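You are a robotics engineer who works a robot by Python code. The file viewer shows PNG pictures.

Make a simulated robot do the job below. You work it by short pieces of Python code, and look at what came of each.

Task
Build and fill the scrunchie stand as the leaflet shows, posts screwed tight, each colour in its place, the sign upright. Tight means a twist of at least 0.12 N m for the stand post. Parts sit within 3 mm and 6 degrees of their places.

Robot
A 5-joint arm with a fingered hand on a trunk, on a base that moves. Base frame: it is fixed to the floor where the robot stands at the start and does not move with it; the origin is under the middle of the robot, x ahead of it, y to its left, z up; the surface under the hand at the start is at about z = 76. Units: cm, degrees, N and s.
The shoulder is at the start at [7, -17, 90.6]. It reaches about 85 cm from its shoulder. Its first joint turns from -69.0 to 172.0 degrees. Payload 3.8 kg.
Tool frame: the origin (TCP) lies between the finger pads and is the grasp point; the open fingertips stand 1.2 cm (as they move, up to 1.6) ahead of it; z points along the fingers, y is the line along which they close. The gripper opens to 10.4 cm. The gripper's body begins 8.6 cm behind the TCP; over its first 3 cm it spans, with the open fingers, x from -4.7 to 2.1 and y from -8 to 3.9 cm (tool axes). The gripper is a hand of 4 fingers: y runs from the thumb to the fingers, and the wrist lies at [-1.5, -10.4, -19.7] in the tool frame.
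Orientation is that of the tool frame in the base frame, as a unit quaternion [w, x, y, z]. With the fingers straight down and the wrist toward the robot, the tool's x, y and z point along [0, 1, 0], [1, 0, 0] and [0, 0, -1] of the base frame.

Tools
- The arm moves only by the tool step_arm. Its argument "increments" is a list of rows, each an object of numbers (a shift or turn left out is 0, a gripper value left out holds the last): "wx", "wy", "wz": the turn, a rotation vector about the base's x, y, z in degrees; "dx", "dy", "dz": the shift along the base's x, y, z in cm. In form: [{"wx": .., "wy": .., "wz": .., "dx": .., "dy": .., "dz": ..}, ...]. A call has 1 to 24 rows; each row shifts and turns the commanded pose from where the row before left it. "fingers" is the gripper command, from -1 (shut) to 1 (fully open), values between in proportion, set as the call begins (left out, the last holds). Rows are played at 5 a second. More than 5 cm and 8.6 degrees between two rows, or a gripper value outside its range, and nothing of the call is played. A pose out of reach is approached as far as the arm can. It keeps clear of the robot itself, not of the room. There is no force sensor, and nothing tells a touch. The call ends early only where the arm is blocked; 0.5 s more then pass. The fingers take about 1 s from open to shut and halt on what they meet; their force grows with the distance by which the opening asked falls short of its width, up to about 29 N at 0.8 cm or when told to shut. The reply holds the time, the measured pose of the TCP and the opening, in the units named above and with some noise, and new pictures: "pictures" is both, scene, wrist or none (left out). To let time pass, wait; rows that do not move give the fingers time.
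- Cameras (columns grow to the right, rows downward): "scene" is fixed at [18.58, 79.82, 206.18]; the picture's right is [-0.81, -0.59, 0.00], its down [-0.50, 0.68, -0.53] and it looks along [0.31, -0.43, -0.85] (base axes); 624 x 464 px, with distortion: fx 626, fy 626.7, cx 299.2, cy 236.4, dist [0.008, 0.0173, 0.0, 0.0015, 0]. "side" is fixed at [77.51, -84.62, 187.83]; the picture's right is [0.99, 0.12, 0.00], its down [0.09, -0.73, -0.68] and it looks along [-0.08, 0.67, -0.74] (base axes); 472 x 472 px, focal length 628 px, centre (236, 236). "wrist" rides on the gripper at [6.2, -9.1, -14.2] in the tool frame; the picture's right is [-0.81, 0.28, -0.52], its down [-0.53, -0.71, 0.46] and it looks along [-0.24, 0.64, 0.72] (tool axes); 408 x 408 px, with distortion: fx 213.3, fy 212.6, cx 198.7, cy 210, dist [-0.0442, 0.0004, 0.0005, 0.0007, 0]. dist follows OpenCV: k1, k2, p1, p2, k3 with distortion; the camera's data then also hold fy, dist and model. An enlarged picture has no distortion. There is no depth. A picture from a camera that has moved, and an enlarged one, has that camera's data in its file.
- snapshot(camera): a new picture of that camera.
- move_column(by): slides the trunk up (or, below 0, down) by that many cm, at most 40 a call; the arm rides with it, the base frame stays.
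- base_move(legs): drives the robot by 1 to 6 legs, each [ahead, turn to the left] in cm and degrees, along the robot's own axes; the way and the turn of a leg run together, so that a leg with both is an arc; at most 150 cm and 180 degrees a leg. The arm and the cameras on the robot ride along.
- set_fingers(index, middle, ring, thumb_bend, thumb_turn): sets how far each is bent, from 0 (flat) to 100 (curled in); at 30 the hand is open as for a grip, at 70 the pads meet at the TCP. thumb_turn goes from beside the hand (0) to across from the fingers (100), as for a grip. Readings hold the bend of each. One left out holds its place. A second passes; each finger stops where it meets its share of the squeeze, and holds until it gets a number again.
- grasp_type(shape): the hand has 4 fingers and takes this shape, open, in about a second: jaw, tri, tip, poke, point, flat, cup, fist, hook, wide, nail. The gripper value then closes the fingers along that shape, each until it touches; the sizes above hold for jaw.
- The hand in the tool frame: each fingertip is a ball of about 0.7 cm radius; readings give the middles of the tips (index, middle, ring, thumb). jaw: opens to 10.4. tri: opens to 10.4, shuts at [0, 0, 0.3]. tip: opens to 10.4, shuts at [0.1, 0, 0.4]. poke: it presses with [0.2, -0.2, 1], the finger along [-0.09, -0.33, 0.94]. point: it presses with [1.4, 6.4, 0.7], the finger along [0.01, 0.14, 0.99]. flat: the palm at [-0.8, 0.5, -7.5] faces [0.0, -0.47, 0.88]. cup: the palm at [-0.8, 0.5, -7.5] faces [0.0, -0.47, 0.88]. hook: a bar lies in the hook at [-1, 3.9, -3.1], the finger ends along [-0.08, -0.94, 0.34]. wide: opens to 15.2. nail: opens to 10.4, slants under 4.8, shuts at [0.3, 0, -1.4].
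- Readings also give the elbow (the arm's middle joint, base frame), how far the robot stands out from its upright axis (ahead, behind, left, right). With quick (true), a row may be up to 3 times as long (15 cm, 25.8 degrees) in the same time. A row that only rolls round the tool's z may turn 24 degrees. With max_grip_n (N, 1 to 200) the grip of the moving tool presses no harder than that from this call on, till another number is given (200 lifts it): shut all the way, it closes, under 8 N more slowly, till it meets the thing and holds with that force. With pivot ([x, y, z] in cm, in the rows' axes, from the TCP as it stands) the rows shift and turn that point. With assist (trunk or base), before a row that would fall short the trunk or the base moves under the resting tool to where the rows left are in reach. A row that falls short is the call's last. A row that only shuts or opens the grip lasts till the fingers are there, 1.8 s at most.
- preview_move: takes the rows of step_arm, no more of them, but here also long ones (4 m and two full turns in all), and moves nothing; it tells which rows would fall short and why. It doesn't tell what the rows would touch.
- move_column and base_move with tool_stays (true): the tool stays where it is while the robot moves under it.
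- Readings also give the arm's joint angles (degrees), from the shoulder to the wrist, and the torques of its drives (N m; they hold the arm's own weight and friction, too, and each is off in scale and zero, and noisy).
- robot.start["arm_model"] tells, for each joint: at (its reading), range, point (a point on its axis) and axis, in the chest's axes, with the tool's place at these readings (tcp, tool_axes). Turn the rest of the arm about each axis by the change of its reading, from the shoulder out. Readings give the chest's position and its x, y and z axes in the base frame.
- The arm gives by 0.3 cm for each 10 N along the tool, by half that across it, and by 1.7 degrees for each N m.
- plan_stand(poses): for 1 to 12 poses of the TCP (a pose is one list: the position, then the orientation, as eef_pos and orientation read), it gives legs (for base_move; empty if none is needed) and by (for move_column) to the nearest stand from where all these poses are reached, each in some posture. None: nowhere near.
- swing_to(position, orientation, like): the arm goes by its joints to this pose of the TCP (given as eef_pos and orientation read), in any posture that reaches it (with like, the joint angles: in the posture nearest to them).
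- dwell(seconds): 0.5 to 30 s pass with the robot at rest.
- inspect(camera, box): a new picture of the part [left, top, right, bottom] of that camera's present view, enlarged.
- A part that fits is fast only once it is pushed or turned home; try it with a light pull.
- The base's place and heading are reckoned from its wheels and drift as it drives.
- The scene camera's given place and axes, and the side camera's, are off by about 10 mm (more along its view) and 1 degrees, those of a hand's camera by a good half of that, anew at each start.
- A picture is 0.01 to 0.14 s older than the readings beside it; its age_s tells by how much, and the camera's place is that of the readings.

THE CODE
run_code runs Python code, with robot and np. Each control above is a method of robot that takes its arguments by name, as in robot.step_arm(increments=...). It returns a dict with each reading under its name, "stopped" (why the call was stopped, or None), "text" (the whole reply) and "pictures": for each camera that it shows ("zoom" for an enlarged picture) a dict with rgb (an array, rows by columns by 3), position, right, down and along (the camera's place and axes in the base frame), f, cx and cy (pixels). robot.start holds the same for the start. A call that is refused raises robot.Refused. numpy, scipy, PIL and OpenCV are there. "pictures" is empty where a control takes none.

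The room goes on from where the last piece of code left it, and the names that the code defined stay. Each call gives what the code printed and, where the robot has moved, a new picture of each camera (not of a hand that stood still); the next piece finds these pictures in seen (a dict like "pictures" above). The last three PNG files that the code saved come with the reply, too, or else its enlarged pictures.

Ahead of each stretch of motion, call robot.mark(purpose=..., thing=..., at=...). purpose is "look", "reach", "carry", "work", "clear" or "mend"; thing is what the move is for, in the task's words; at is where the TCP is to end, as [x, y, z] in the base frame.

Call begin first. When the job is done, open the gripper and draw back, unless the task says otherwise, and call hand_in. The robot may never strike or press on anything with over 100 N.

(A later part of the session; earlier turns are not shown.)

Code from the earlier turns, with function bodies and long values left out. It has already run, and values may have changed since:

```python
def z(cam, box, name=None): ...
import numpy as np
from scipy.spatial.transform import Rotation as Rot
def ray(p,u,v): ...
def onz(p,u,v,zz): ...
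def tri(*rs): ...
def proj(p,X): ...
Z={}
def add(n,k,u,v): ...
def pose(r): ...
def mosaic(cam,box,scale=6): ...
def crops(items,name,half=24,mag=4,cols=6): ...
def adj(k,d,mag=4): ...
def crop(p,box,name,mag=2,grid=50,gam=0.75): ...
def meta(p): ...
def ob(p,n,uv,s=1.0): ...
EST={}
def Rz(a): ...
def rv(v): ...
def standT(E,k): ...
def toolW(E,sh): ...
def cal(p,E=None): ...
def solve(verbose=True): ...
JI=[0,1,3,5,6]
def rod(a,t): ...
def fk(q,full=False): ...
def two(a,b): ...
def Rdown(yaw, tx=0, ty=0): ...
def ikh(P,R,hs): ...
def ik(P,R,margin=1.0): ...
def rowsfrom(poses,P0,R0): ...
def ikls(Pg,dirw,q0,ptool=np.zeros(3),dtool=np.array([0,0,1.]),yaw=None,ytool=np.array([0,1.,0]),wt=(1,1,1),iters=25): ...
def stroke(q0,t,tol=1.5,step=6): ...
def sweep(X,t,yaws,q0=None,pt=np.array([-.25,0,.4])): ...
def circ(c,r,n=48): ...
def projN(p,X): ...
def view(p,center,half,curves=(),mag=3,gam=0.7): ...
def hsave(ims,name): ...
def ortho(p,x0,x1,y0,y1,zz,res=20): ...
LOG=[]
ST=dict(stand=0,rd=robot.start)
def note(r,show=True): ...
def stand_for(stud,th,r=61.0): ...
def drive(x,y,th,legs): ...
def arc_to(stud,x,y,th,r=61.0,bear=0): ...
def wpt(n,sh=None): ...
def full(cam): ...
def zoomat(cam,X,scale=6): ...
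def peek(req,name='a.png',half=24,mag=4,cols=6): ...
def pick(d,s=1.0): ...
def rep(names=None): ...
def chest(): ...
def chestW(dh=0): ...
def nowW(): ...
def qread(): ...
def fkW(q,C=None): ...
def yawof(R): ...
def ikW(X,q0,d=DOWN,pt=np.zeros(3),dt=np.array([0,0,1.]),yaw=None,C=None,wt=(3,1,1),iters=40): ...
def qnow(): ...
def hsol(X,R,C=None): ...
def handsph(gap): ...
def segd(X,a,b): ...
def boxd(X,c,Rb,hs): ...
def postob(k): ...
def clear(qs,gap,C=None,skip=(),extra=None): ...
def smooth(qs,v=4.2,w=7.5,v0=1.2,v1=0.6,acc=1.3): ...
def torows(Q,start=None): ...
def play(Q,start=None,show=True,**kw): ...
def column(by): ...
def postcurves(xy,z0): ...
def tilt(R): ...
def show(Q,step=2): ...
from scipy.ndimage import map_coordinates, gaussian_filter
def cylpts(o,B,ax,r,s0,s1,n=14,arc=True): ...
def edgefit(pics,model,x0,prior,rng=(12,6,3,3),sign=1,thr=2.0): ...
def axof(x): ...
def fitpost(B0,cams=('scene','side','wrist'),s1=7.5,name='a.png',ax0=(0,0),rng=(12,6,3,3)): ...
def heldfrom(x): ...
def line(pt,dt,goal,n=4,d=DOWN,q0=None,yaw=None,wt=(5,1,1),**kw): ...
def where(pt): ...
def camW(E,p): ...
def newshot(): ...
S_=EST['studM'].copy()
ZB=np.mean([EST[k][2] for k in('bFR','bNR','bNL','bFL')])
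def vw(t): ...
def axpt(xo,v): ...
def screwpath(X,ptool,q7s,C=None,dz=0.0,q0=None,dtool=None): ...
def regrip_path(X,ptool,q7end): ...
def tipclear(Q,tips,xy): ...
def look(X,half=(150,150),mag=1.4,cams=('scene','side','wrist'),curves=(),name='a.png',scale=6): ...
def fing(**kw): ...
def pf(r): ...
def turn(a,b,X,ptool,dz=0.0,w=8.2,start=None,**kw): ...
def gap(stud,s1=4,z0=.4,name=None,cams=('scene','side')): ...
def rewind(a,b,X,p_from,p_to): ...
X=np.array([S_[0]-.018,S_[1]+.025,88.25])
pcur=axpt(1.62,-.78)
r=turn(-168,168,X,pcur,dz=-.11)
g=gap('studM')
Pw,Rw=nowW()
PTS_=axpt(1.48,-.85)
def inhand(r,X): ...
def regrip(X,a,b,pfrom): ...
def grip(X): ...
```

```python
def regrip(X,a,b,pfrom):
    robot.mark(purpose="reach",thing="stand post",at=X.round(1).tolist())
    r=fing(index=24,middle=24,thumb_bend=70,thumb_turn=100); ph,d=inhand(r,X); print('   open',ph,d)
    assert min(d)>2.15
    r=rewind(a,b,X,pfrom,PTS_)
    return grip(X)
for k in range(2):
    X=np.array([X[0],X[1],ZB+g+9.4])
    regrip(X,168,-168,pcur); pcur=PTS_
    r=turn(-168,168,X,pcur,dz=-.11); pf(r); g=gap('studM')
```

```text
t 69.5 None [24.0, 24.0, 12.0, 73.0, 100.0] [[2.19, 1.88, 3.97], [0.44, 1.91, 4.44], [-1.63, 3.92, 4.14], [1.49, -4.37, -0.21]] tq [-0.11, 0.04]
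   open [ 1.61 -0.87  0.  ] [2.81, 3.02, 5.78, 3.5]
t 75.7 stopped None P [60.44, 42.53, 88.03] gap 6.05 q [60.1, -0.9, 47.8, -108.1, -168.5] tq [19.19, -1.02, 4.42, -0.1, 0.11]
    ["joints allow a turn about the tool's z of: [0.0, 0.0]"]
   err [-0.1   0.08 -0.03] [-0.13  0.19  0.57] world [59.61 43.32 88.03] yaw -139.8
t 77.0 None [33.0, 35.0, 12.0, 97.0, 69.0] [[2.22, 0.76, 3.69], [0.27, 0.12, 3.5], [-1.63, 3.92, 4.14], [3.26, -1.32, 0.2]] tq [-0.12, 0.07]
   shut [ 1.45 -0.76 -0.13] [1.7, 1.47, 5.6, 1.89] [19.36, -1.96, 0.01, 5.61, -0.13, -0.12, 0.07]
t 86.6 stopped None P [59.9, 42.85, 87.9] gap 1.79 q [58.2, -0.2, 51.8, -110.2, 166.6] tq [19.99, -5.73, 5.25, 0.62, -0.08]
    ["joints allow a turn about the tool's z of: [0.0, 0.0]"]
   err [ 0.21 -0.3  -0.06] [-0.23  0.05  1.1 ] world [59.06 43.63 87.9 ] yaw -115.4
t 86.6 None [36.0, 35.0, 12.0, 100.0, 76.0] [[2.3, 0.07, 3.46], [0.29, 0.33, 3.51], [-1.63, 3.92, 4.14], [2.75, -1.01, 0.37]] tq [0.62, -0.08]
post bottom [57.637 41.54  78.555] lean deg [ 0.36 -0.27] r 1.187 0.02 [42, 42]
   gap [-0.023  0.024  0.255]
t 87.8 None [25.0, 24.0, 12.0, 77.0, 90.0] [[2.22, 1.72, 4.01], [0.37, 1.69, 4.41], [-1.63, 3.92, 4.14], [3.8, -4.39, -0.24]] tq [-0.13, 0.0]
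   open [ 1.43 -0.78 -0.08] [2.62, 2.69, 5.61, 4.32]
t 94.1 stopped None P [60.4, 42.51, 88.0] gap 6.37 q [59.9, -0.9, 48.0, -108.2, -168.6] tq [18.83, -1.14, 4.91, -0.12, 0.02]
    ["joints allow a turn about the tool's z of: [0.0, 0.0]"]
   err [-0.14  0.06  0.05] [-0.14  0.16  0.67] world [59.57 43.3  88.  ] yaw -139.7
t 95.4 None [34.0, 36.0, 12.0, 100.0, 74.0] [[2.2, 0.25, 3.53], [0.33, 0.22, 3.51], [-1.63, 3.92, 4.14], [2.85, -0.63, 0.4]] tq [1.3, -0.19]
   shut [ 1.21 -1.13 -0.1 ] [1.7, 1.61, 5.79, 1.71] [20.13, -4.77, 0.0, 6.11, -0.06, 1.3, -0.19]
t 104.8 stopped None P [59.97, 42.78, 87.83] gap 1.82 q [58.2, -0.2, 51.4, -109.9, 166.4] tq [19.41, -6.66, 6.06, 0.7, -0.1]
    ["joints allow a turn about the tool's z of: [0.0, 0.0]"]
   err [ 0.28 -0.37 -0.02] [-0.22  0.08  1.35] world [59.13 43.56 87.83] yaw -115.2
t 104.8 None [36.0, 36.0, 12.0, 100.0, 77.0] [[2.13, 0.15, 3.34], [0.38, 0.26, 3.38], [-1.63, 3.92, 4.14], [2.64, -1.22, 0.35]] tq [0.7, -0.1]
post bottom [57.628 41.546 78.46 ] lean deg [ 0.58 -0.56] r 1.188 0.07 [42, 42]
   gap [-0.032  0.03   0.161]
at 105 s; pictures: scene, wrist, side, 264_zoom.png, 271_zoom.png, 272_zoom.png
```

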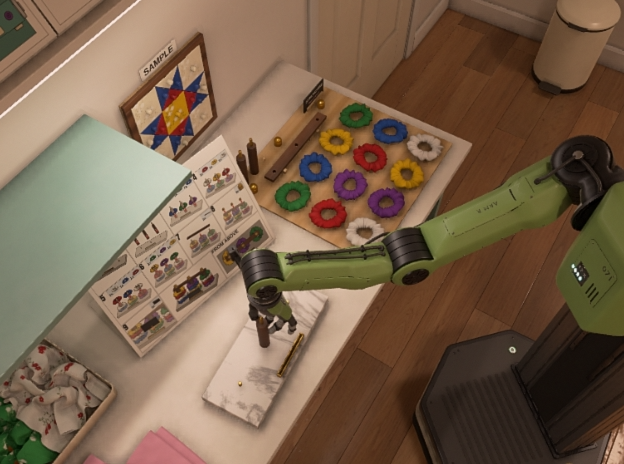

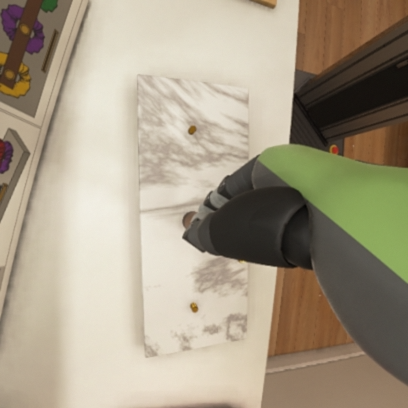

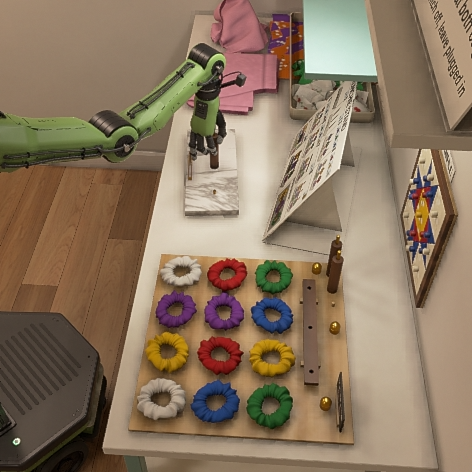

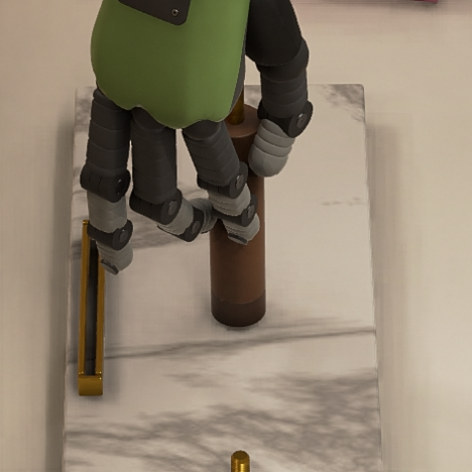

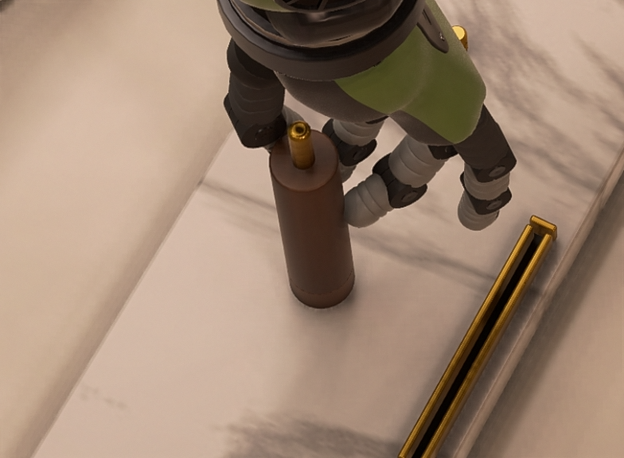

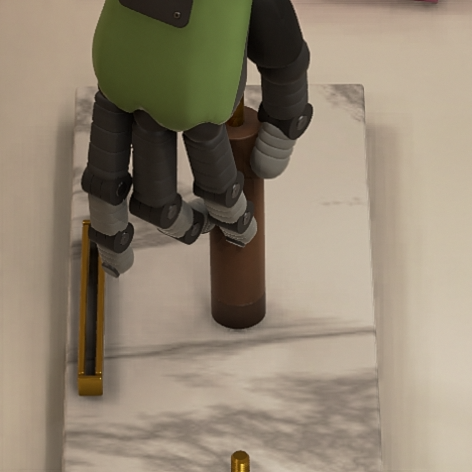

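```python
PTS_=axpt(1.42,-1.5)
print(screwpath(X,PTS_,np.linspace(-168,168,15),q0=qread())[1].round(2).T)
def grip(X,f=46,t=83):
    robot.mark(purpose="work",thing="stand post",at=X.round(1).tolist())
    r=fing(index=f,middle=f,thumb_bend=t,thumb_turn=100); ph,d=inhand(r,X); print('   shut',ph,d,r['joint torques'])
    return r
def regrip(X,a,b,pfrom):
    robot.mark(purpose="reach",thing="stand post",at=X.round(1).tolist())
    r=fing(index=27,middle=27,thumb_bend=66,thumb_turn=100); ph,d=inhand(r,X); print('   open',ph,d)
    assert min(d)>2.1
    r=rewind(a,b,X,pfrom,PTS_); pf(r)
    return grip(X)
X=np.array([S_[0]-.025,S_[1]+.027,ZB+g+9.4])
r=regrip(X,168,-168,pcur); pcur=PTS_
print(peek(dict(scene=['studL','studR'],side=['studR']),name='b.png',half=20,mag=3))
```

```text
[[0.   0.   0.   0.   0.   0.   0.   0.   0.   0.   0.   0.   0.   0.
  0.  ]
 [0.46 0.57 0.52 0.34 0.1  0.16 0.43 0.72 0.97 1.13 1.12 0.93 0.6  0.19
  0.19]]
t 106.0 None [28.0, 27.0, 12.0, 76.0, 89.0] [[2.19, 1.32, 3.9], [0.42, 1.47, 4.1], [-1.63, 3.92, 4.14], [3.77, -4.41, -0.28]] tq [-0.15, 0.06]
   open [ 1.6  -0.71 -0.02] [2.11, 2.48, 5.65, 4.29]
t 112.4 stopped None P [60.06, 42.12, 87.76] gap 6.37 q [58.0, -0.9, 51.9, -109.9, -169.0] tq [18.02, 0.11, 4.85, -0.19, 0.04]
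    ["joints allow a turn about the tool's z of: [0.0, 0.0]"]
   err [-0.    0.12 -0.1 ] [-0.05 -0.03  0.9 ] world [59.24 42.9  87.76] yaw -139.4
t 112.4 None [28.0, 27.0, 12.0, 66.0, 86.0] [[2.1, 1.26, 3.88], [0.42, 1.47, 4.1], [-1.63, 3.92, 4.14], [3.94, -4.94, -0.86]] tq [-0.19, 0.04]
t 113.6 None [36.0, 36.0, 12.0, 80.0, 100.0] [[2.2, 0.27, 3.35], [0.34, 0.08, 3.51], [-1.63, 3.92, 4.14], [2.19, -2.34, 0.1]] tq [-1.08, -0.05]
   shut [ 1.07 -1.23  0.11] [1.88, 1.5, 5.81, 1.58] [16.42, -6.68, -0.28, 3.51, -0.11, -1.08, -0.05]
['sc:studL', 'sc:studR', 'si:studR']
at 114 s; pictures: scene, wrist, side, b.png
```

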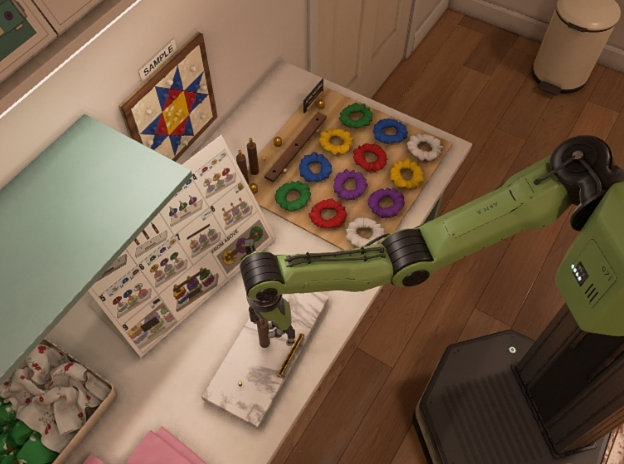

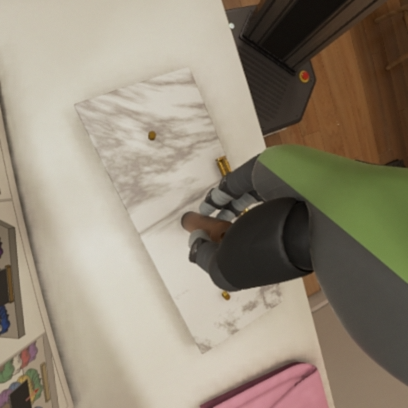

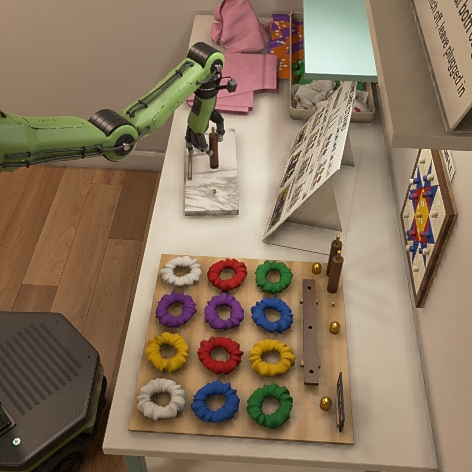

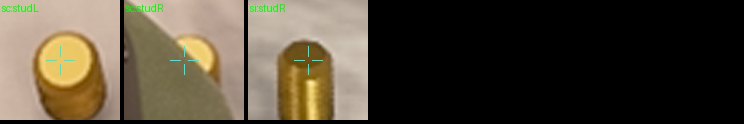

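```python
pcur=axpt(1.1,-1.15)
r=turn(-168,0,X,pcur,dz=-.055); pf(r); print(inhand(r,X)); g=gap('studM')
```

```text
t 118.8 stopped None P [56.3, 39.78, 87.87] gap 2.11 q [64.9, 1.1, 37.3, -101.7, -0.7] tq [19.01, 4.06, 4.89, -0.17, 0.1]
    ["joints allow a turn about the tool's z of: [0.0, 0.0]"]
   err [-0.27  0.51  0.07] [ 0.52 -0.34  0.97] world [55.52 40.5  87.87] yaw 50.4
t 118.8 None [40.0, 33.0, 12.0, 80.0, 100.0] [[2.11, -0.23, 3.09], [0.37, 0.38, 3.72], [-1.63, 3.92, 4.14], [1.82, -2.25, 0.19]] tq [-0.17, 0.1]
(array([ 0.53, -1.37,  0.04]), [1.95, 1.76, 5.71, 1.56])
post bottom [57.64  41.538 78.412] lean deg [ 0.29 -0.18] r 1.189 0.03 [34, 42]
   gap [-0.02   0.021  0.113]
at 119 s; pictures: scene, wrist, side, 283_zoom.png, 284_zoom.png
```

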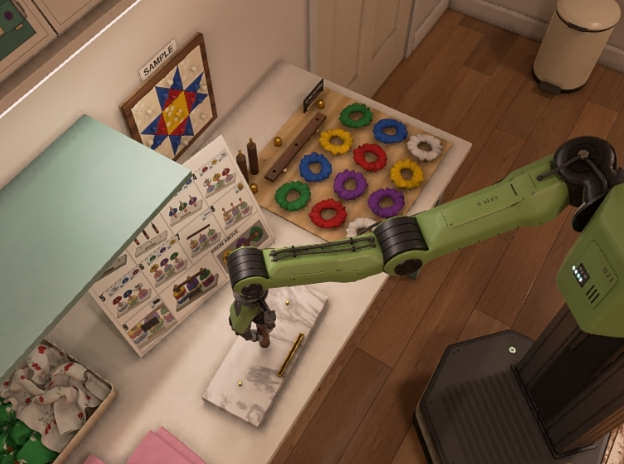

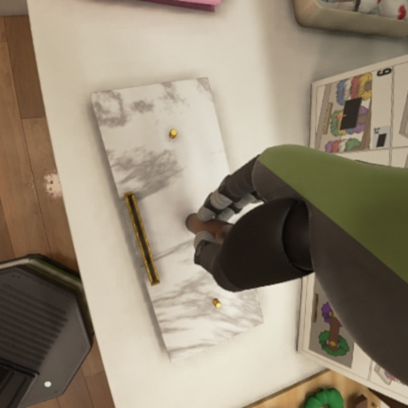

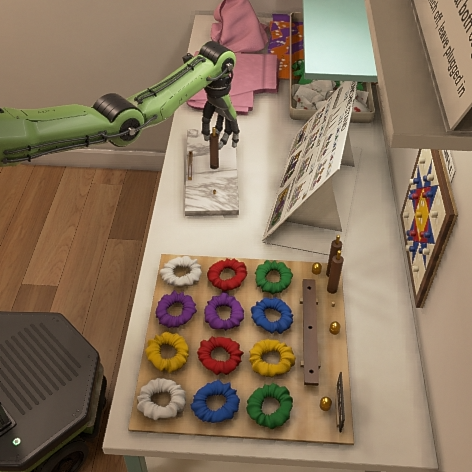

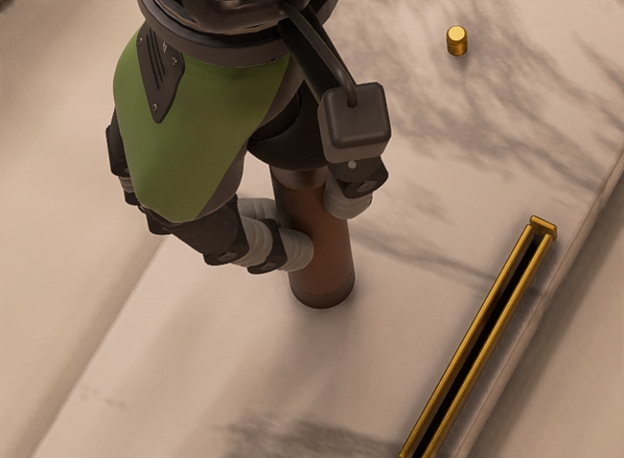

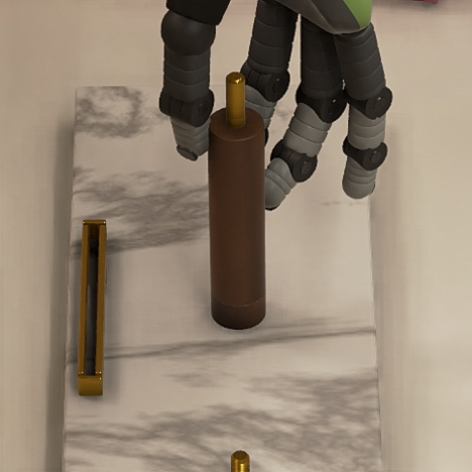

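```python
r=turn(0,168,X-[0,0,.055],pcur,dz=-.055); pf(r); print(inhand(r,X)); g=gap('studM')
X=np.array([S_[0]-.022,S_[1]+.025,ZB+g+9.4])
PTS_=axpt(1.68,-1.15)
robot.mark(purpose="reach",thing="stand post",at=X.round(1).tolist())
r=fing(index=26,middle=26,thumb_bend=68,thumb_turn=100); ph,d=inhand(r,X); print('   open',ph,d)
assert min(d)>2.05
r=rewind(168,-168,X,pcur,PTS_); pf(r); pcur=PTS_; print(inhand(r,X),r['joint torques'])
```

```text
t 123.5 stopped None P [60.0, 42.61, 87.72] gap 2.84 q [58.0, 0.0, 51.8, -110.1, 166.9] tq [17.84, -1.13, 4.94, -0.9, 0.17]
    ["joints allow a turn about the tool's z of: [0.0, 0.0]"]
   err [ 0.1  -0.1  -0.03] [-0.34  0.18  0.9 ] world [59.17 43.39 87.72] yaw -115.8
t 123.5 None [39.0, 34.0, 12.0, 76.0, 100.0] [[2.17, -0.1, 3.28], [0.11, 0.24, 3.68], [-1.63, 3.92, 4.14], [1.18, -2.87, 0.11]] tq [-0.9, 0.17]
(array([ 0.93, -1.19, -0.12]), [1.65, 1.65, 5.72, 1.7])
post bottom [57.635 41.539 78.415] lean deg [ 0.42 -0.48] r 1.187 0.06 [42, 42]
   gap [-0.024  0.023  0.115]
t 124.8 None [27.0, 26.0, 12.0, 68.0, 100.0] [[2.19, 1.4, 3.81], [0.18, 1.66, 4.19], [-1.63, 3.92, 4.14], [1.54, -4.6, -0.37]] tq [-0.12, -0.02]
   open [ 1.24 -1.2  -0.06] [2.77, 3.05, 5.87, 3.41]
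t 131.1 stopped None P [60.16, 42.49, 87.81] gap 5.88 q [58.9, -1.1, 49.9, -108.8, -168.9] tq [19.1, -1.0, 4.69, -0.2, 0.13]
    ["joints allow a turn about the tool's z of: [0.0, 0.0]"]
   err [-0.01  0.07 -0.  ] [0.01 0.11 0.82] world [59.33 43.27 87.81] yaw -139.5
t 131.1 None [27.0, 26.0, 12.0, 68.0, 100.0] [[2.19, 1.4, 3.81], [0.38, 1.58, 4.21], [-1.63, 3.92, 4.14], [1.57, -4.58, -0.52]] tq [-0.2, 0.13]
(array([ 1.7 , -1.11,  0.  ]), [2.56, 3.0, 6.03, 3.47]) [19.1, -1.0, -0.32, 4.69, -0.09, -0.2, 0.13]
at 131 s; pictures: scene, wrist, side, 287_zoom.png, 288_zoom.png
```

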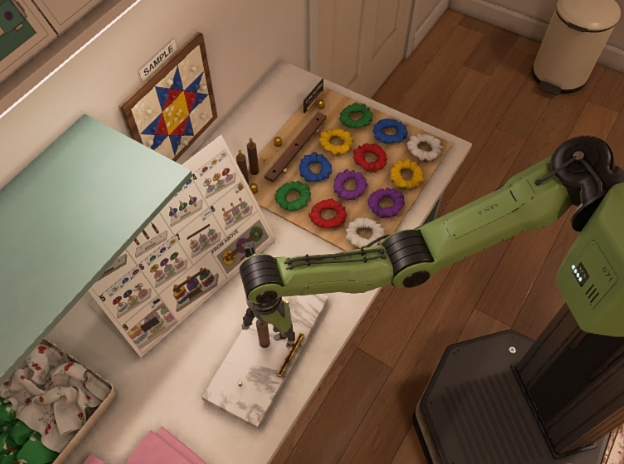

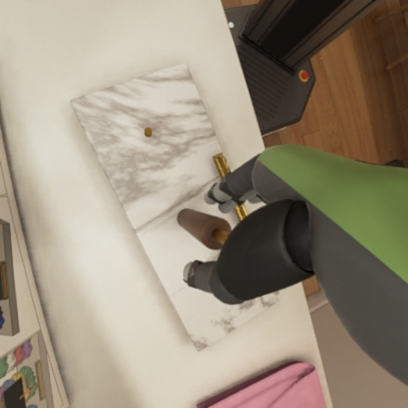

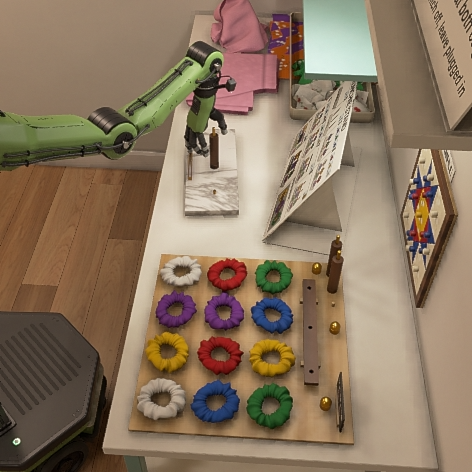

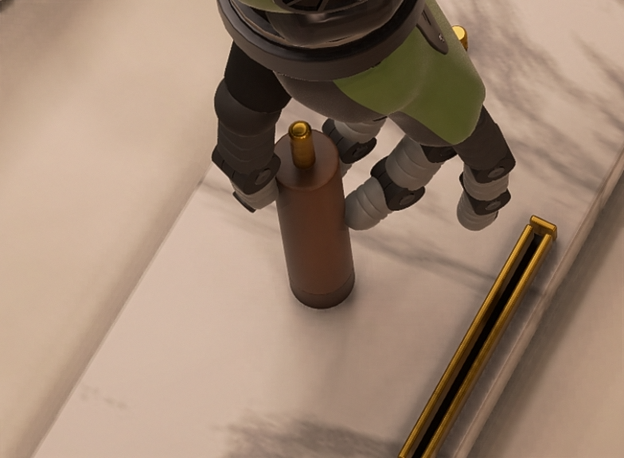

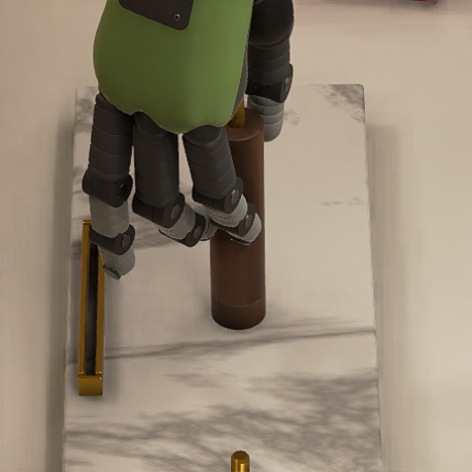

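```python
def tqs(r): return np.array([r['joint torques'][i] for i in JI])
def avgtq(r,n=2):
    T=[tqs(r)]+[tqs(note(robot.dwell(seconds=0.5),False)) for i in range(n)]; return np.mean(T,0),np.array(T)
def dqdpsi(X,ptool,q7):
    Qw,_=screwpath(X,ptool,[q7-2,q7+2],q0=qread()); return (Qw[1]-Qw[0])/4
free=tqs(r)
r=grip(X,46,85); T0,a0=avgtq(r,1); e0=np.degrees(Rot.from_matrix(pose(ST['rd'])[1]@ST['cmd'][1].T).as_rotvec())
r=turn(-168,-145,X,pcur,w=5); pf(r); print(inhand(r,X)); T1,a1=avgtq(r,2)
print(free,'\n',a0,'\n',a1,e0); J=dqdpsi(X,pcur,-145); print(J,'twist vs free',(T1-free)@J,'vs gripped',(T1-T0)@J); g=gap('studM')
```

```text
t 132.3 None [34.0, 41.0, 12.0, 78.0, 100.0] [[2.1, 0.61, 3.67], [0.27, -0.4, 3.12], [-1.63, 3.92, 4.14], [1.99, -2.74, 0.12]] tq [-1.51, 0.27]
   shut [ 1.81 -0.74 -0.11] [1.38, 1.58, 5.79, 2.01] [17.24, -0.43, -0.33, 4.31, -0.12, -1.51, 0.27]
t 134.4 stopped None P [60.59, 42.26, 87.71] gap 3.35 q [61.4, -1.5, 44.8, -105.7, -145.8] tq [16.78, 0.81, 3.26, -2.2, 0.35]
    ["joints allow a turn about the tool's z of: [0.0, 0.0]"]
   err [-0.08  0.64 -0.09] [ 0.54 -0.2   1.04] world [59.76 43.05 87.71] yaw -162.4
t 134.4 None [34.0, 46.0, 12.0, 79.0, 100.0] [[2.32, 0.53, 3.58], [0.52, -0.73, 2.58], [-1.63, 3.92, 4.14], [1.7, -2.76, 0.09]] tq [-2.2, 0.35]
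(array([ 2.27, -1.03, -0.12]), [1.56, 1.78, 6.3, 1.82])
[19.1  -1.    4.69 -0.2   0.13] 
 [[17.24 -0.43  4.31 -1.51  0.27]
 [16.73  1.16  4.16 -1.6   0.31]] 
 [[16.78  0.81  3.26 -2.2   0.35]
 [16.49  1.29  4.68 -1.98  0.32]
 [16.79  2.02  3.83 -2.09  0.33]] [0.09  0.032 0.936]
[ 0.104  0.    -0.22   0.116  1.   ] twist vs free -0.09741730607194704 vs gripped 0.01916668329532229
post bottom [57.637 41.543 78.402] lean deg [ 0.26 -0.26] r 1.183 0.02 [28, 42]
   gap [-0.022  0.026  0.103]
at 135 s; pictures: scene, wrist, side, 298_zoom.png, 299_zoom.png
```

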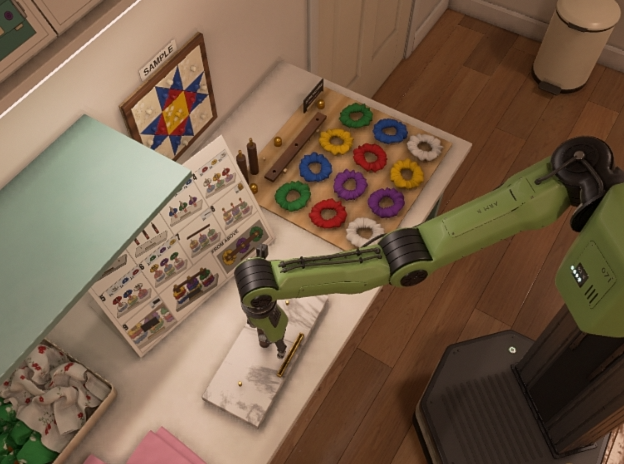

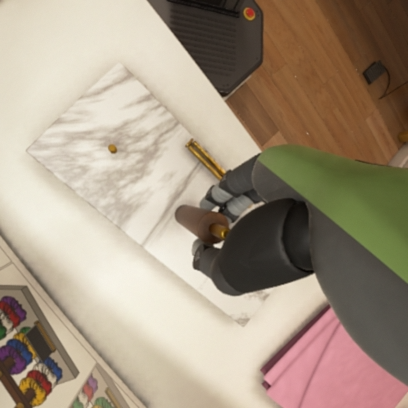

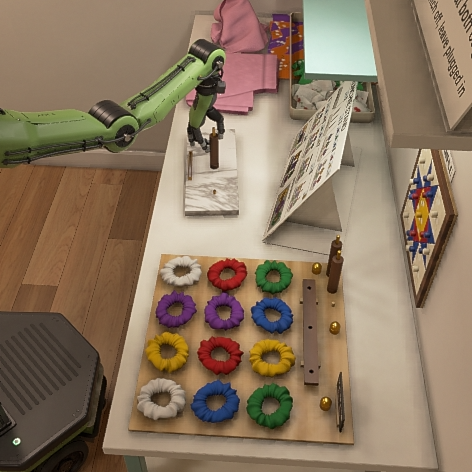

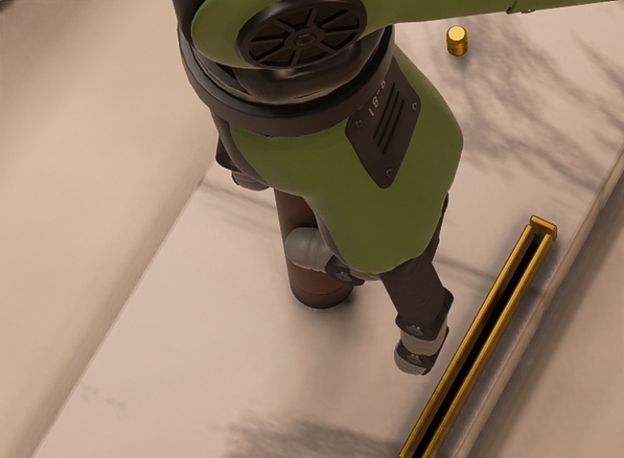

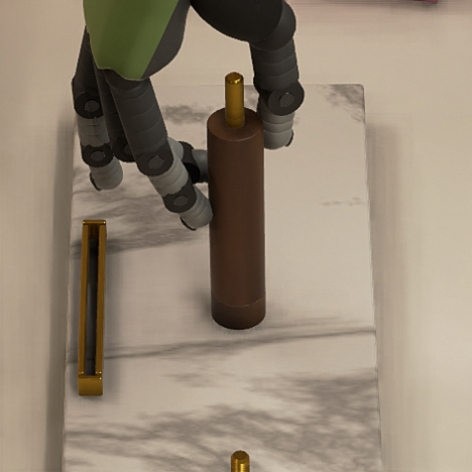

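```python
Csc,Csd=cal(Z['M_sc']),cal(Z['M_sd'])
def hp(im): g=im.astype(float).mean(2); g=np.log(g+5); return gaussian_filter(g,1.2)-gaussian_filter(g,10)
def planez(a,b,box,zs):
    sc_=[]
    for zz in zs:
        A,B=hp(ortho(a,*box,zz,30))[12:-12,12:-12],hp(ortho(b,*box,zz,30))[12:-12,12:-12]; sc_.append(np.corrcoef(A.ravel(),B.ravel())[0,1])
    i=int(np.argmax(sc_)); return round(zs[i],3),round(sc_[i],2)
zs=np.arange(78.1,78.6,.01)
for box in [(60.5,64.5,27.5,33),(59.5,63.5,33,40),(52.5,56.5,43,49),(49.5,54.5,53,56.5),(57.5,61,53.5,57.5)]: print(box,planez(Csc,Csd,box,zs))
# stud outlines
for k in('studL','studM','studR'):
    model=lambda x,p:cylpts(p['position'],x[:3],np.array([0,0,1.]),x[3],.15,.85,n=8)
    print(k,edgefit([Csc,Csd],model,np.r_[EST[k][:2],78.35,.38],np.array([.2,.2,.3,.03]),(4,3,2,2)),EST[k])
p=zoomat('side',[*S_[:2],78.6],12); a=view(cal(p),[*S_[:2],78.6],(110,90),[],3)
p=zoomat('wrist',[*S_[:2],78.6],6); b=view(cal(p),[*S_[:2],80],(150,150),[],1.8)
hsave([a,b],'a.png')
```

```text
(60.5, 64.5, 27.5, 33) (np.float64(78.36), np.float64(1.0))
(59.5, 63.5, 33, 40) (np.float64(78.35), np.float64(1.0))
(52.5, 56.5, 43, 49) (np.float64(78.36), np.float64(1.0))
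(49.5, 54.5, 53, 56.5) (np.float64(78.37), np.float64(1.0))
(57.5, 61, 53.5, 57.5) (np.float64(78.36), np.float64(0.98))
studL (array([56.015, 51.882, 78.41 ,  0.391]), np.float64(0.01), [24, 24]) [56.035 51.874 79.5  ]
studM (array([57.647, 41.54 , 78.392,  0.386]), np.float64(0.03), [24, 24]) [57.66  41.517 79.502]
studR (array([59.284, 31.194, 78.411,  0.392]), np.float64(0.03), [24, 23]) [59.291 31.181 79.505]
at 135 s; pictures: a.png
```

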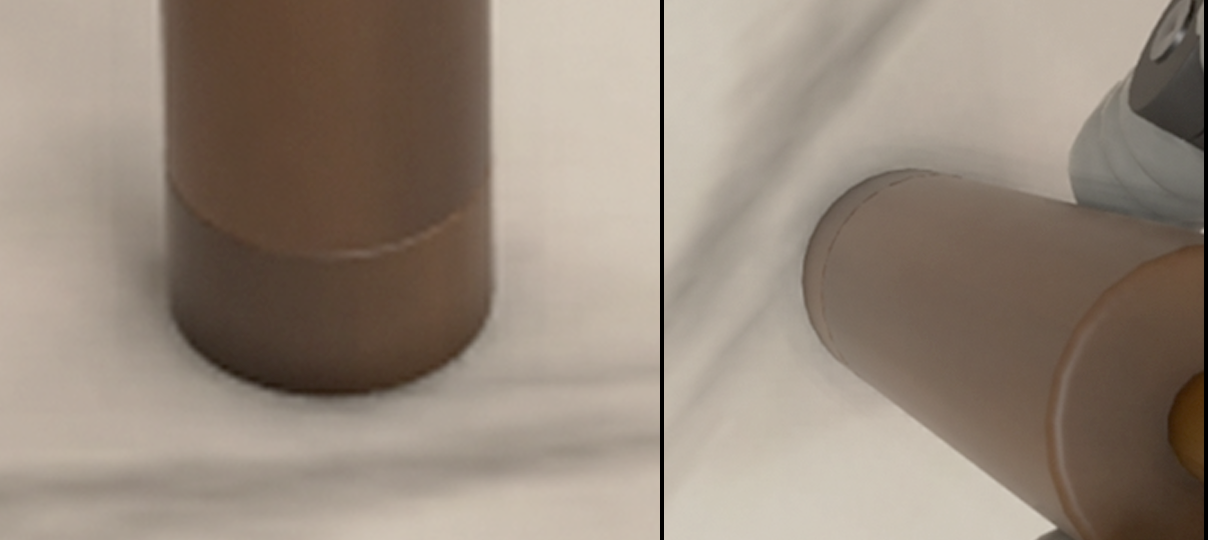

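```python
ZB=78.405
X=np.array([S_[0]-.022,S_[1]+.025,ZB+9.45])
robot.mark(purpose="reach",thing="stand post",at=X.round(1).tolist())
r=fing(index=28,middle=28,thumb_bend=60,thumb_turn=100); ph,d=inhand(r,X); print('   open',ph,d)
assert min(d)>2.05
PTS_=axpt(1.42,-2.0)
print(screwpath(X,PTS_,np.linspace(-168,168,15),q0=qread())[1].round(2).T)
r=rewind(-145,-45,X,pcur,PTS_); pf(r); pcur=PTS_; print(inhand(r,X)); free=tqs(r); print(free)
r=grip(X,52,82); print(ST['cmd'][0]-pose(r)[0]); T0=tqs(r)
newshot(); look(X,half=(130,150),mag=1.6)
```

```text
t 136.6 None [31.0, 29.0, 12.0, 62.0, 100.0] [[2.19, 0.96, 3.7], [0.43, 1.0, 3.98], [-1.63, 3.92, 4.14], [1.36, -5.47, -1.04]] tq [-0.09, 0.02]
   open [ 1.66 -1.21 -0.02] [2.23, 2.53, 6.09, 4.27]
[[0.   0.   0.   0.   0.   0.   0.   0.   0.   0.   0.   0.   0.   0.
  0.  ]
 [0.53 0.73 0.71 0.53 0.25 0.04 0.32 0.65 0.99 1.24 1.32 1.17 0.82 0.34
  0.15]]
t 139.1 stopped None P [58.44, 39.47, 87.87] gap 6.4 q [71.8, 0.1, 22.6, -94.5, -45.9] tq [18.94, -0.45, 5.37, -0.16, -0.02]
    ["joints allow a turn about the tool's z of: [0.0, 0.0]"]
   err [-0.05  0.21  0.01] [-0.09  0.1   0.9 ] world [57.66 40.22 87.87] yaw 97.0
t 139.1 None [30.0, 28.0, 12.0, 60.0, 100.0] [[2.16, 1.01, 3.77], [0.4, 1.25, 3.98], [-1.63, 3.92, 4.14], [1.54, -5.36, -1.02]] tq [-0.16, -0.02]
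(array([ 1.37, -2.21,  0.01]), [3.32, 3.59, 6.82, 3.15])
[18.94 -0.45  5.37 -0.16 -0.02]
t 140.2 None [34.0, 41.0, 12.0, 76.0, 100.0] [[2.25, 0.41, 3.57], [0.26, -0.22, 3.08], [-1.63, 3.92, 4.14], [1.82, -3.4, -0.15]] tq [0.62, 0.24]
   shut [ 1.36 -1.96  0.05] [2.53, 2.06, 6.6, 1.51] [19.96, -4.2, -0.38, 5.74, -0.11, 0.62, 0.24]
[ 0.027  0.043 -0.054]
at 140 s; pictures: scene, wrist, side, a.png
```

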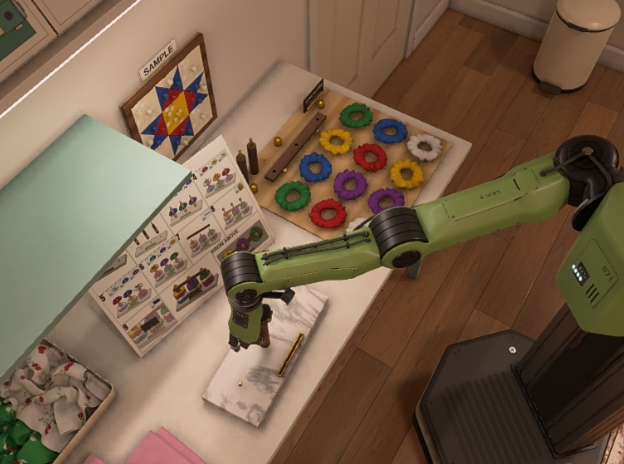

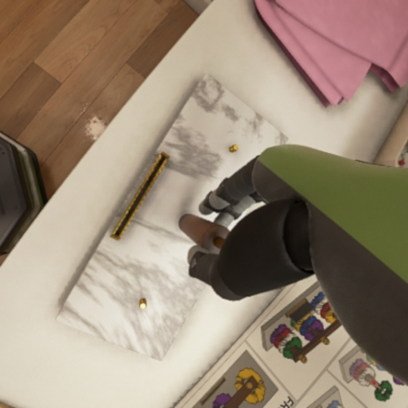

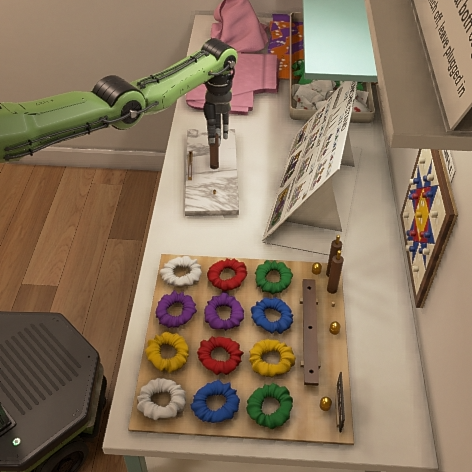

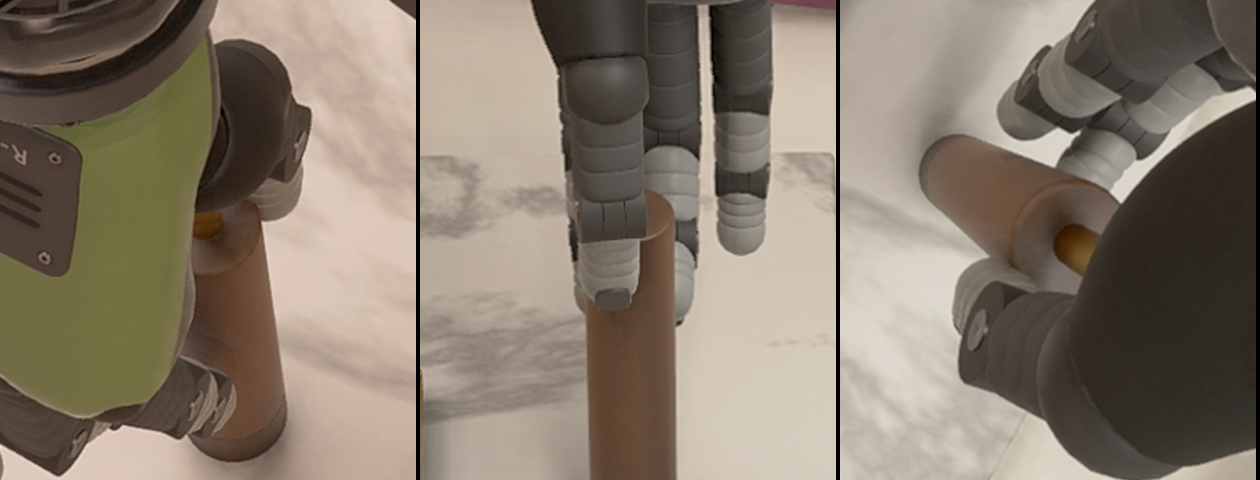

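```python
for i in range(2):
    r=note(robot.dwell(seconds=0.5),False); pf(r); print(inhand(r,X),tqs(r))
```

```text
t 140.7 None [34.0, 41.0, 12.0, 76.0, 100.0] [[2.25, 0.41, 3.57], [0.28, -0.35, 2.99], [-1.63, 3.92, 4.14], [1.71, -3.37, -0.19]] tq [0.65, 0.15]
(array([ 1.34, -1.97,  0.05]), [2.55, 1.94, 6.6, 1.45]) [19.53 -4.27  6.2   0.65  0.15]
t 141.2 None [34.0, 41.0, 12.0, 76.0, 100.0] [[2.25, 0.41, 3.57], [0.28, -0.35, 2.99], [-1.63, 3.92, 4.14], [1.73, -3.48, -0.06]] tq [0.78, 0.21]
(array([ 1.34, -1.99,  0.04]), [2.57, 1.95, 6.61, 1.54]) [20.47 -4.17  5.96  0.78  0.21]
at 141 s; pictures: scene, wrist, side
```

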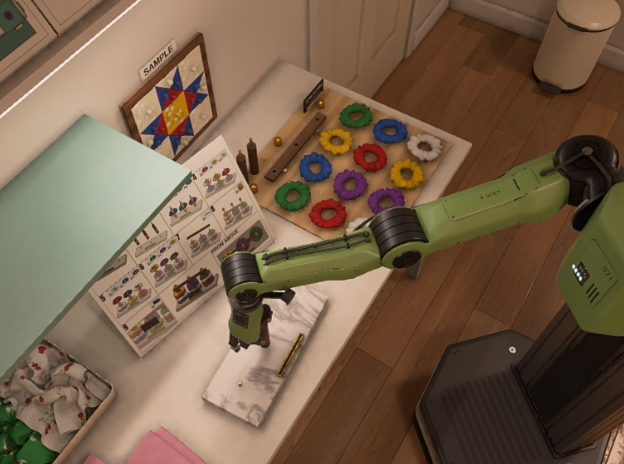

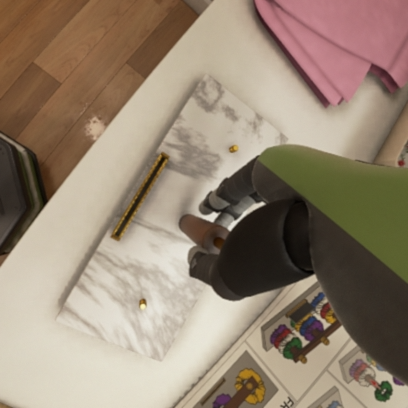

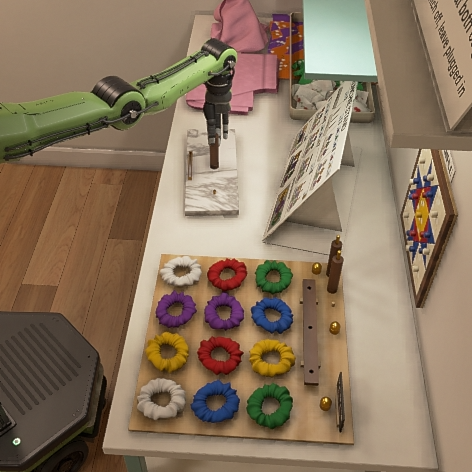

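```python
r=fing(index=62,middle=62); print(inhand(r,X),tqs(r),ST['cmd'][0]-pose(r)[0])
```

```text
t 142.2 None [39.0, 41.0, 12.0, 75.0, 100.0] [[2.32, -0.52, 3.14], [0.28, -0.35, 2.99], [-1.63, 3.92, 4.14], [1.62, -3.53, -0.01]] tq [0.91, 0.08]
(array([ 1.35, -1.95, -0.16]), [1.73, 1.92, 6.58, 1.6]) [19.93 -2.63  6.29  0.91  0.08] [0.037 0.053 0.156]
at 142 s; pictures: scene, wrist, side
```

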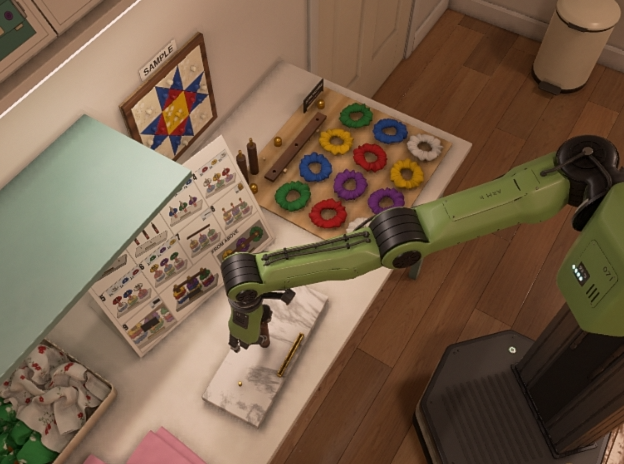

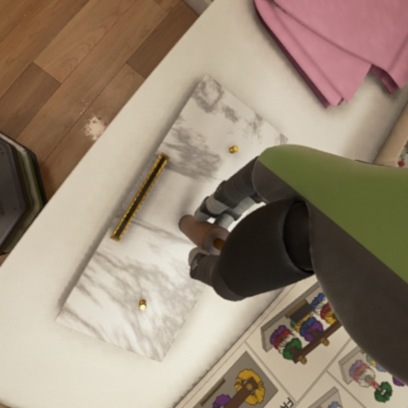

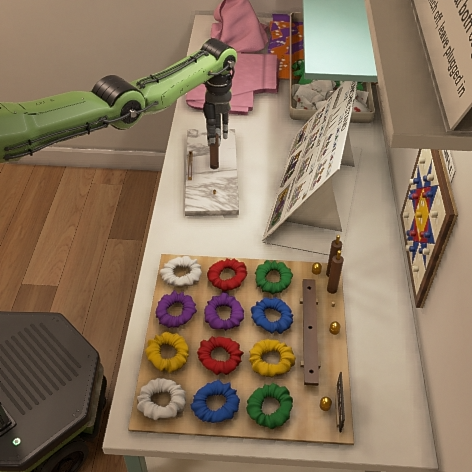

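```python
T0=tqs(r)
r=turn(-45,0,X,pcur,w=6,max_grip_n=18); pf(r); print(inhand(r,X)); T1,a1=avgtq(r,2)
print(free,T0,'\n',a1); J=dqdpsi(X,pcur,0); print(J,'twist vs free',(T1-free)@J,'vs gripped',(T1-T0)@J); g=gap('studM')
```

```text
t 144.7 stopped None P [56.82, 40.13, 87.73] gap 1.93 q [68.1, 1.3, 30.2, -97.8, -0.9] tq [20.96, 5.23, 5.35, 0.1, 0.02]
    ["joints allow a turn about the tool's z of: [0.0, 0.0]"]
   err [-0.55  0.43 -0.13] [ 0.46 -0.24  1.49] world [56.03 40.85 87.73] yaw 50.6
t 144.7 None [43.0, 41.0, 12.0, 79.0, 100.0] [[2.26, -1.18, 2.68], [0.5, -0.32, 3.05], [-1.63, 3.92, 4.14], [1.86, -3.09, -0.11]] tq [0.1, 0.02]
(array([ 0.69, -1.98, -0.1 ]), [1.76, 1.67, 6.34, 1.61])
[18.94 -0.45  5.37 -0.16 -0.02] [19.93 -2.63  6.29  0.91  0.08] 
 [[20.96  5.23  5.35  0.1   0.02]
 [19.97  6.28  5.23  0.08 -0.05]
 [20.45  6.43  5.93  0.07 -0.12]]
[-0.136  0.03   0.292 -0.158  1.   ] twist vs free -0.04507122212744115 vs gripped -0.04589428077038778
post bottom [57.638 41.537 78.413] lean deg [ 0.37 -0.32] r 1.188 0.03 [39, 42]
   gap [-0.022  0.02   0.008]
at 146 s; pictures: scene, wrist, side, 318_zoom.png, 319_zoom.png
```

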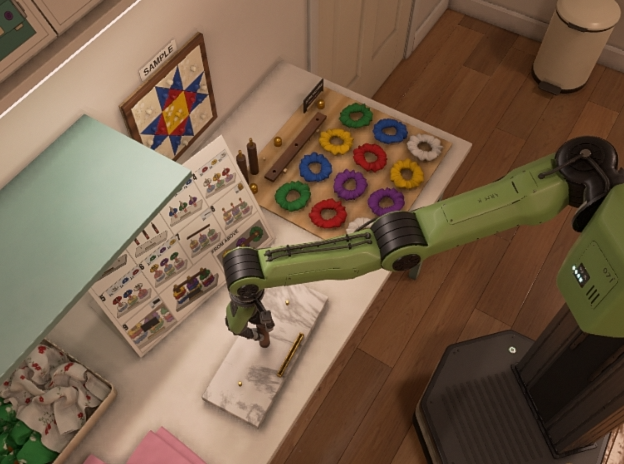

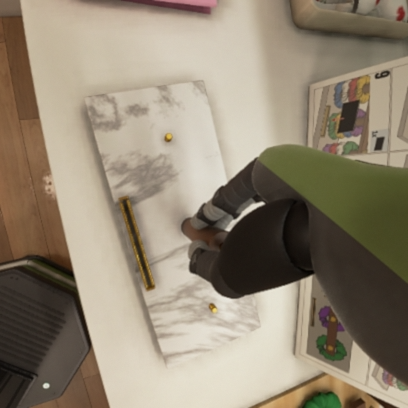

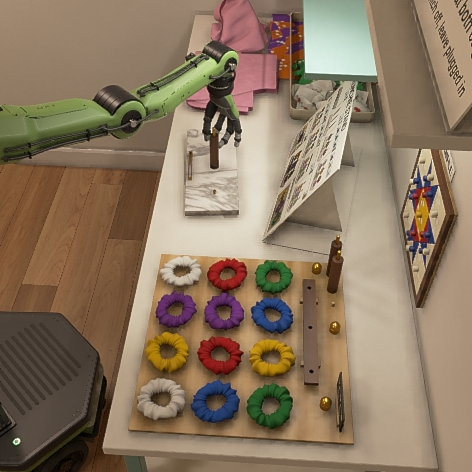

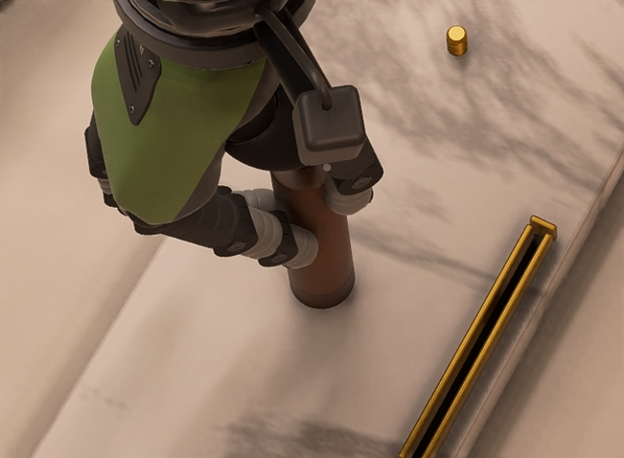

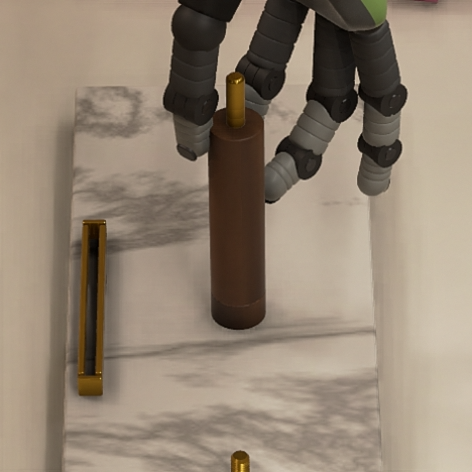

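```python
def dtl(t): return np.array([0,np.sin(np.radians(t)),np.cos(np.radians(t))])
XT=np.array([X[0],X[1],ZB+10.5-1.45]); PTT=np.array([0,-.12,.33])
Qw,E=screwpath(XT,PTT,np.linspace(-26,26,7),q0=[45,1,75,-92],dtool=dtl(15)); print(Qw.round(1),E.round(2).T,[round(yawof(fkW(q)[1]),1) for q in Qw])
robot.mark(purpose="reach",thing="stand post",at=XT.round(1).tolist())
r=note(robot.grasp_type(shape="tri")); pf(r); print(inhand(r,X),r['fingertips'])
```

```text
[[ 52.2   0.3  63.5 -95.8 -26. ]
 [ 51.3   0.8  65.2 -95.4 -17.3]
 [ 50.6   1.4  66.5 -95.4  -8.7]
 [ 50.    1.9  67.5 -95.6   0. ]
 [ 49.5   2.4  68.2 -96.    8.7]
 [ 49.3   2.8  68.7 -96.7  17.3]
 [ 49.2   3.2  68.7 -97.7  26. ]] [[0.01 0.   0.   0.   0.   0.   0.  ]
 [9.58 6.91 4.1  1.21 1.69 4.56 7.33]] [np.float64(72.6), np.float64(64.8), np.float64(57.1), np.float64(49.5), np.float64(41.8), np.float64(34.2), np.float64(26.5)]
t 146.6 stopped None P [57.19, 40.01, 87.83] gap 6.72 q [69.0, 1.5, 28.5, -97.3, -0.9] tq [19.72, 0.32, 5.12, -0.07, 0.09]
t 146.6 None [39.0, 33.0, 38.0, 61.0, 100.0] [[2.2, -0.45, 3.1], [0.49, 0.52, 3.62], [-1.49, 0.39, 2.78], [1.7, -5.03, -0.9]] tq [-0.07, 0.09]
(array([ 1.06, -2.12, -0.02]), [2.02, 2.7, 3.58, 2.98]) [[0.7, 4.32, 0.63], [-1.01, 5.41, 0.46], [-2.99, 4.8, -0.14], [0.2, -1.74, 0.19]]
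at 147 s; pictures: scene, wrist, side
```

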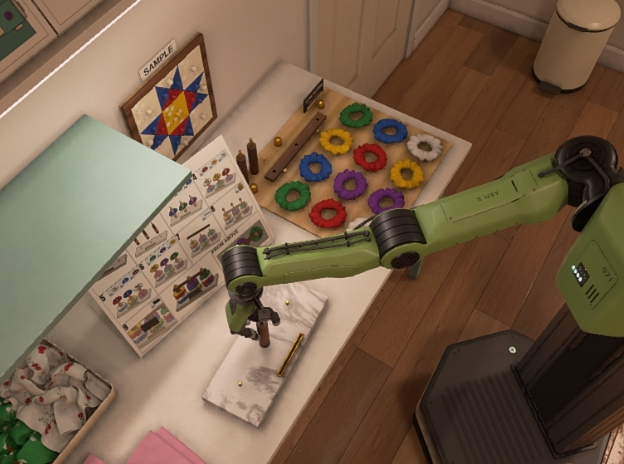

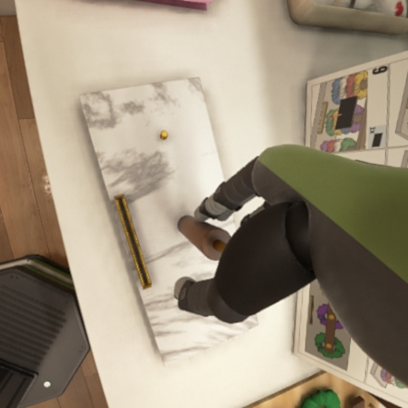

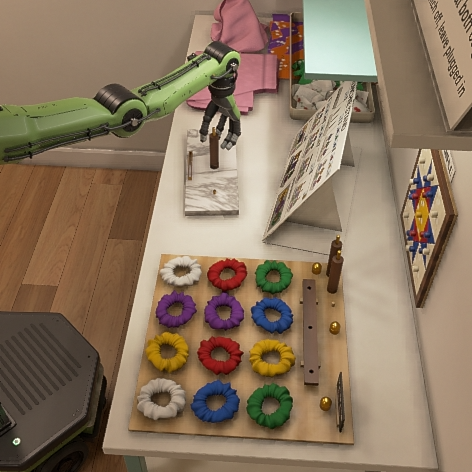

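```python
q=qnow(); P,R=fkW(q); p0=R.T@(XT-P)
qm=screwpath(XT,(p0+PTT)/2,[-10],q0=q,dtool=dtl(27))[0][0]
Q=smooth([q,qm,Qw[0]],v=2.5,w=5,v0=.4); print(len(Q))
r=play(Q,fingers=0.3); print(r['fingertips'],r['bend']); Pw,Rw=nowW(); print(Rw.T@(XT-Pw)); free=tqs(r)
newshot(); look(XT,half=(130,150),mag=1.6)
```

```text
9
t 149.2 stopped None P [58.45, 40.76, 87.77] gap 6.82 q [52.3, 0.5, 63.5, -96.1, -26.1] tq [17.64, -1.19, 5.56, 0.34, 0.07]
    ["joints allow a turn about the tool's z of: [0.0, 0.0]"]
   err [-0.   -0.26  0.05] [-0.29  0.07 -0.15] world [57.65 41.51 87.77] yaw 72.5
[[0.96, 3.98, 0.39], [-0.87, 4.07, 0.43], [-2.52, -0.73, -5.47], [0.01, -4.11, 0.33]] [44.0, 44.0, 95.0, 44.0, 99.0]
[0.067 0.125 0.283]
at 149 s; pictures: scene, wrist, side, a.png
```

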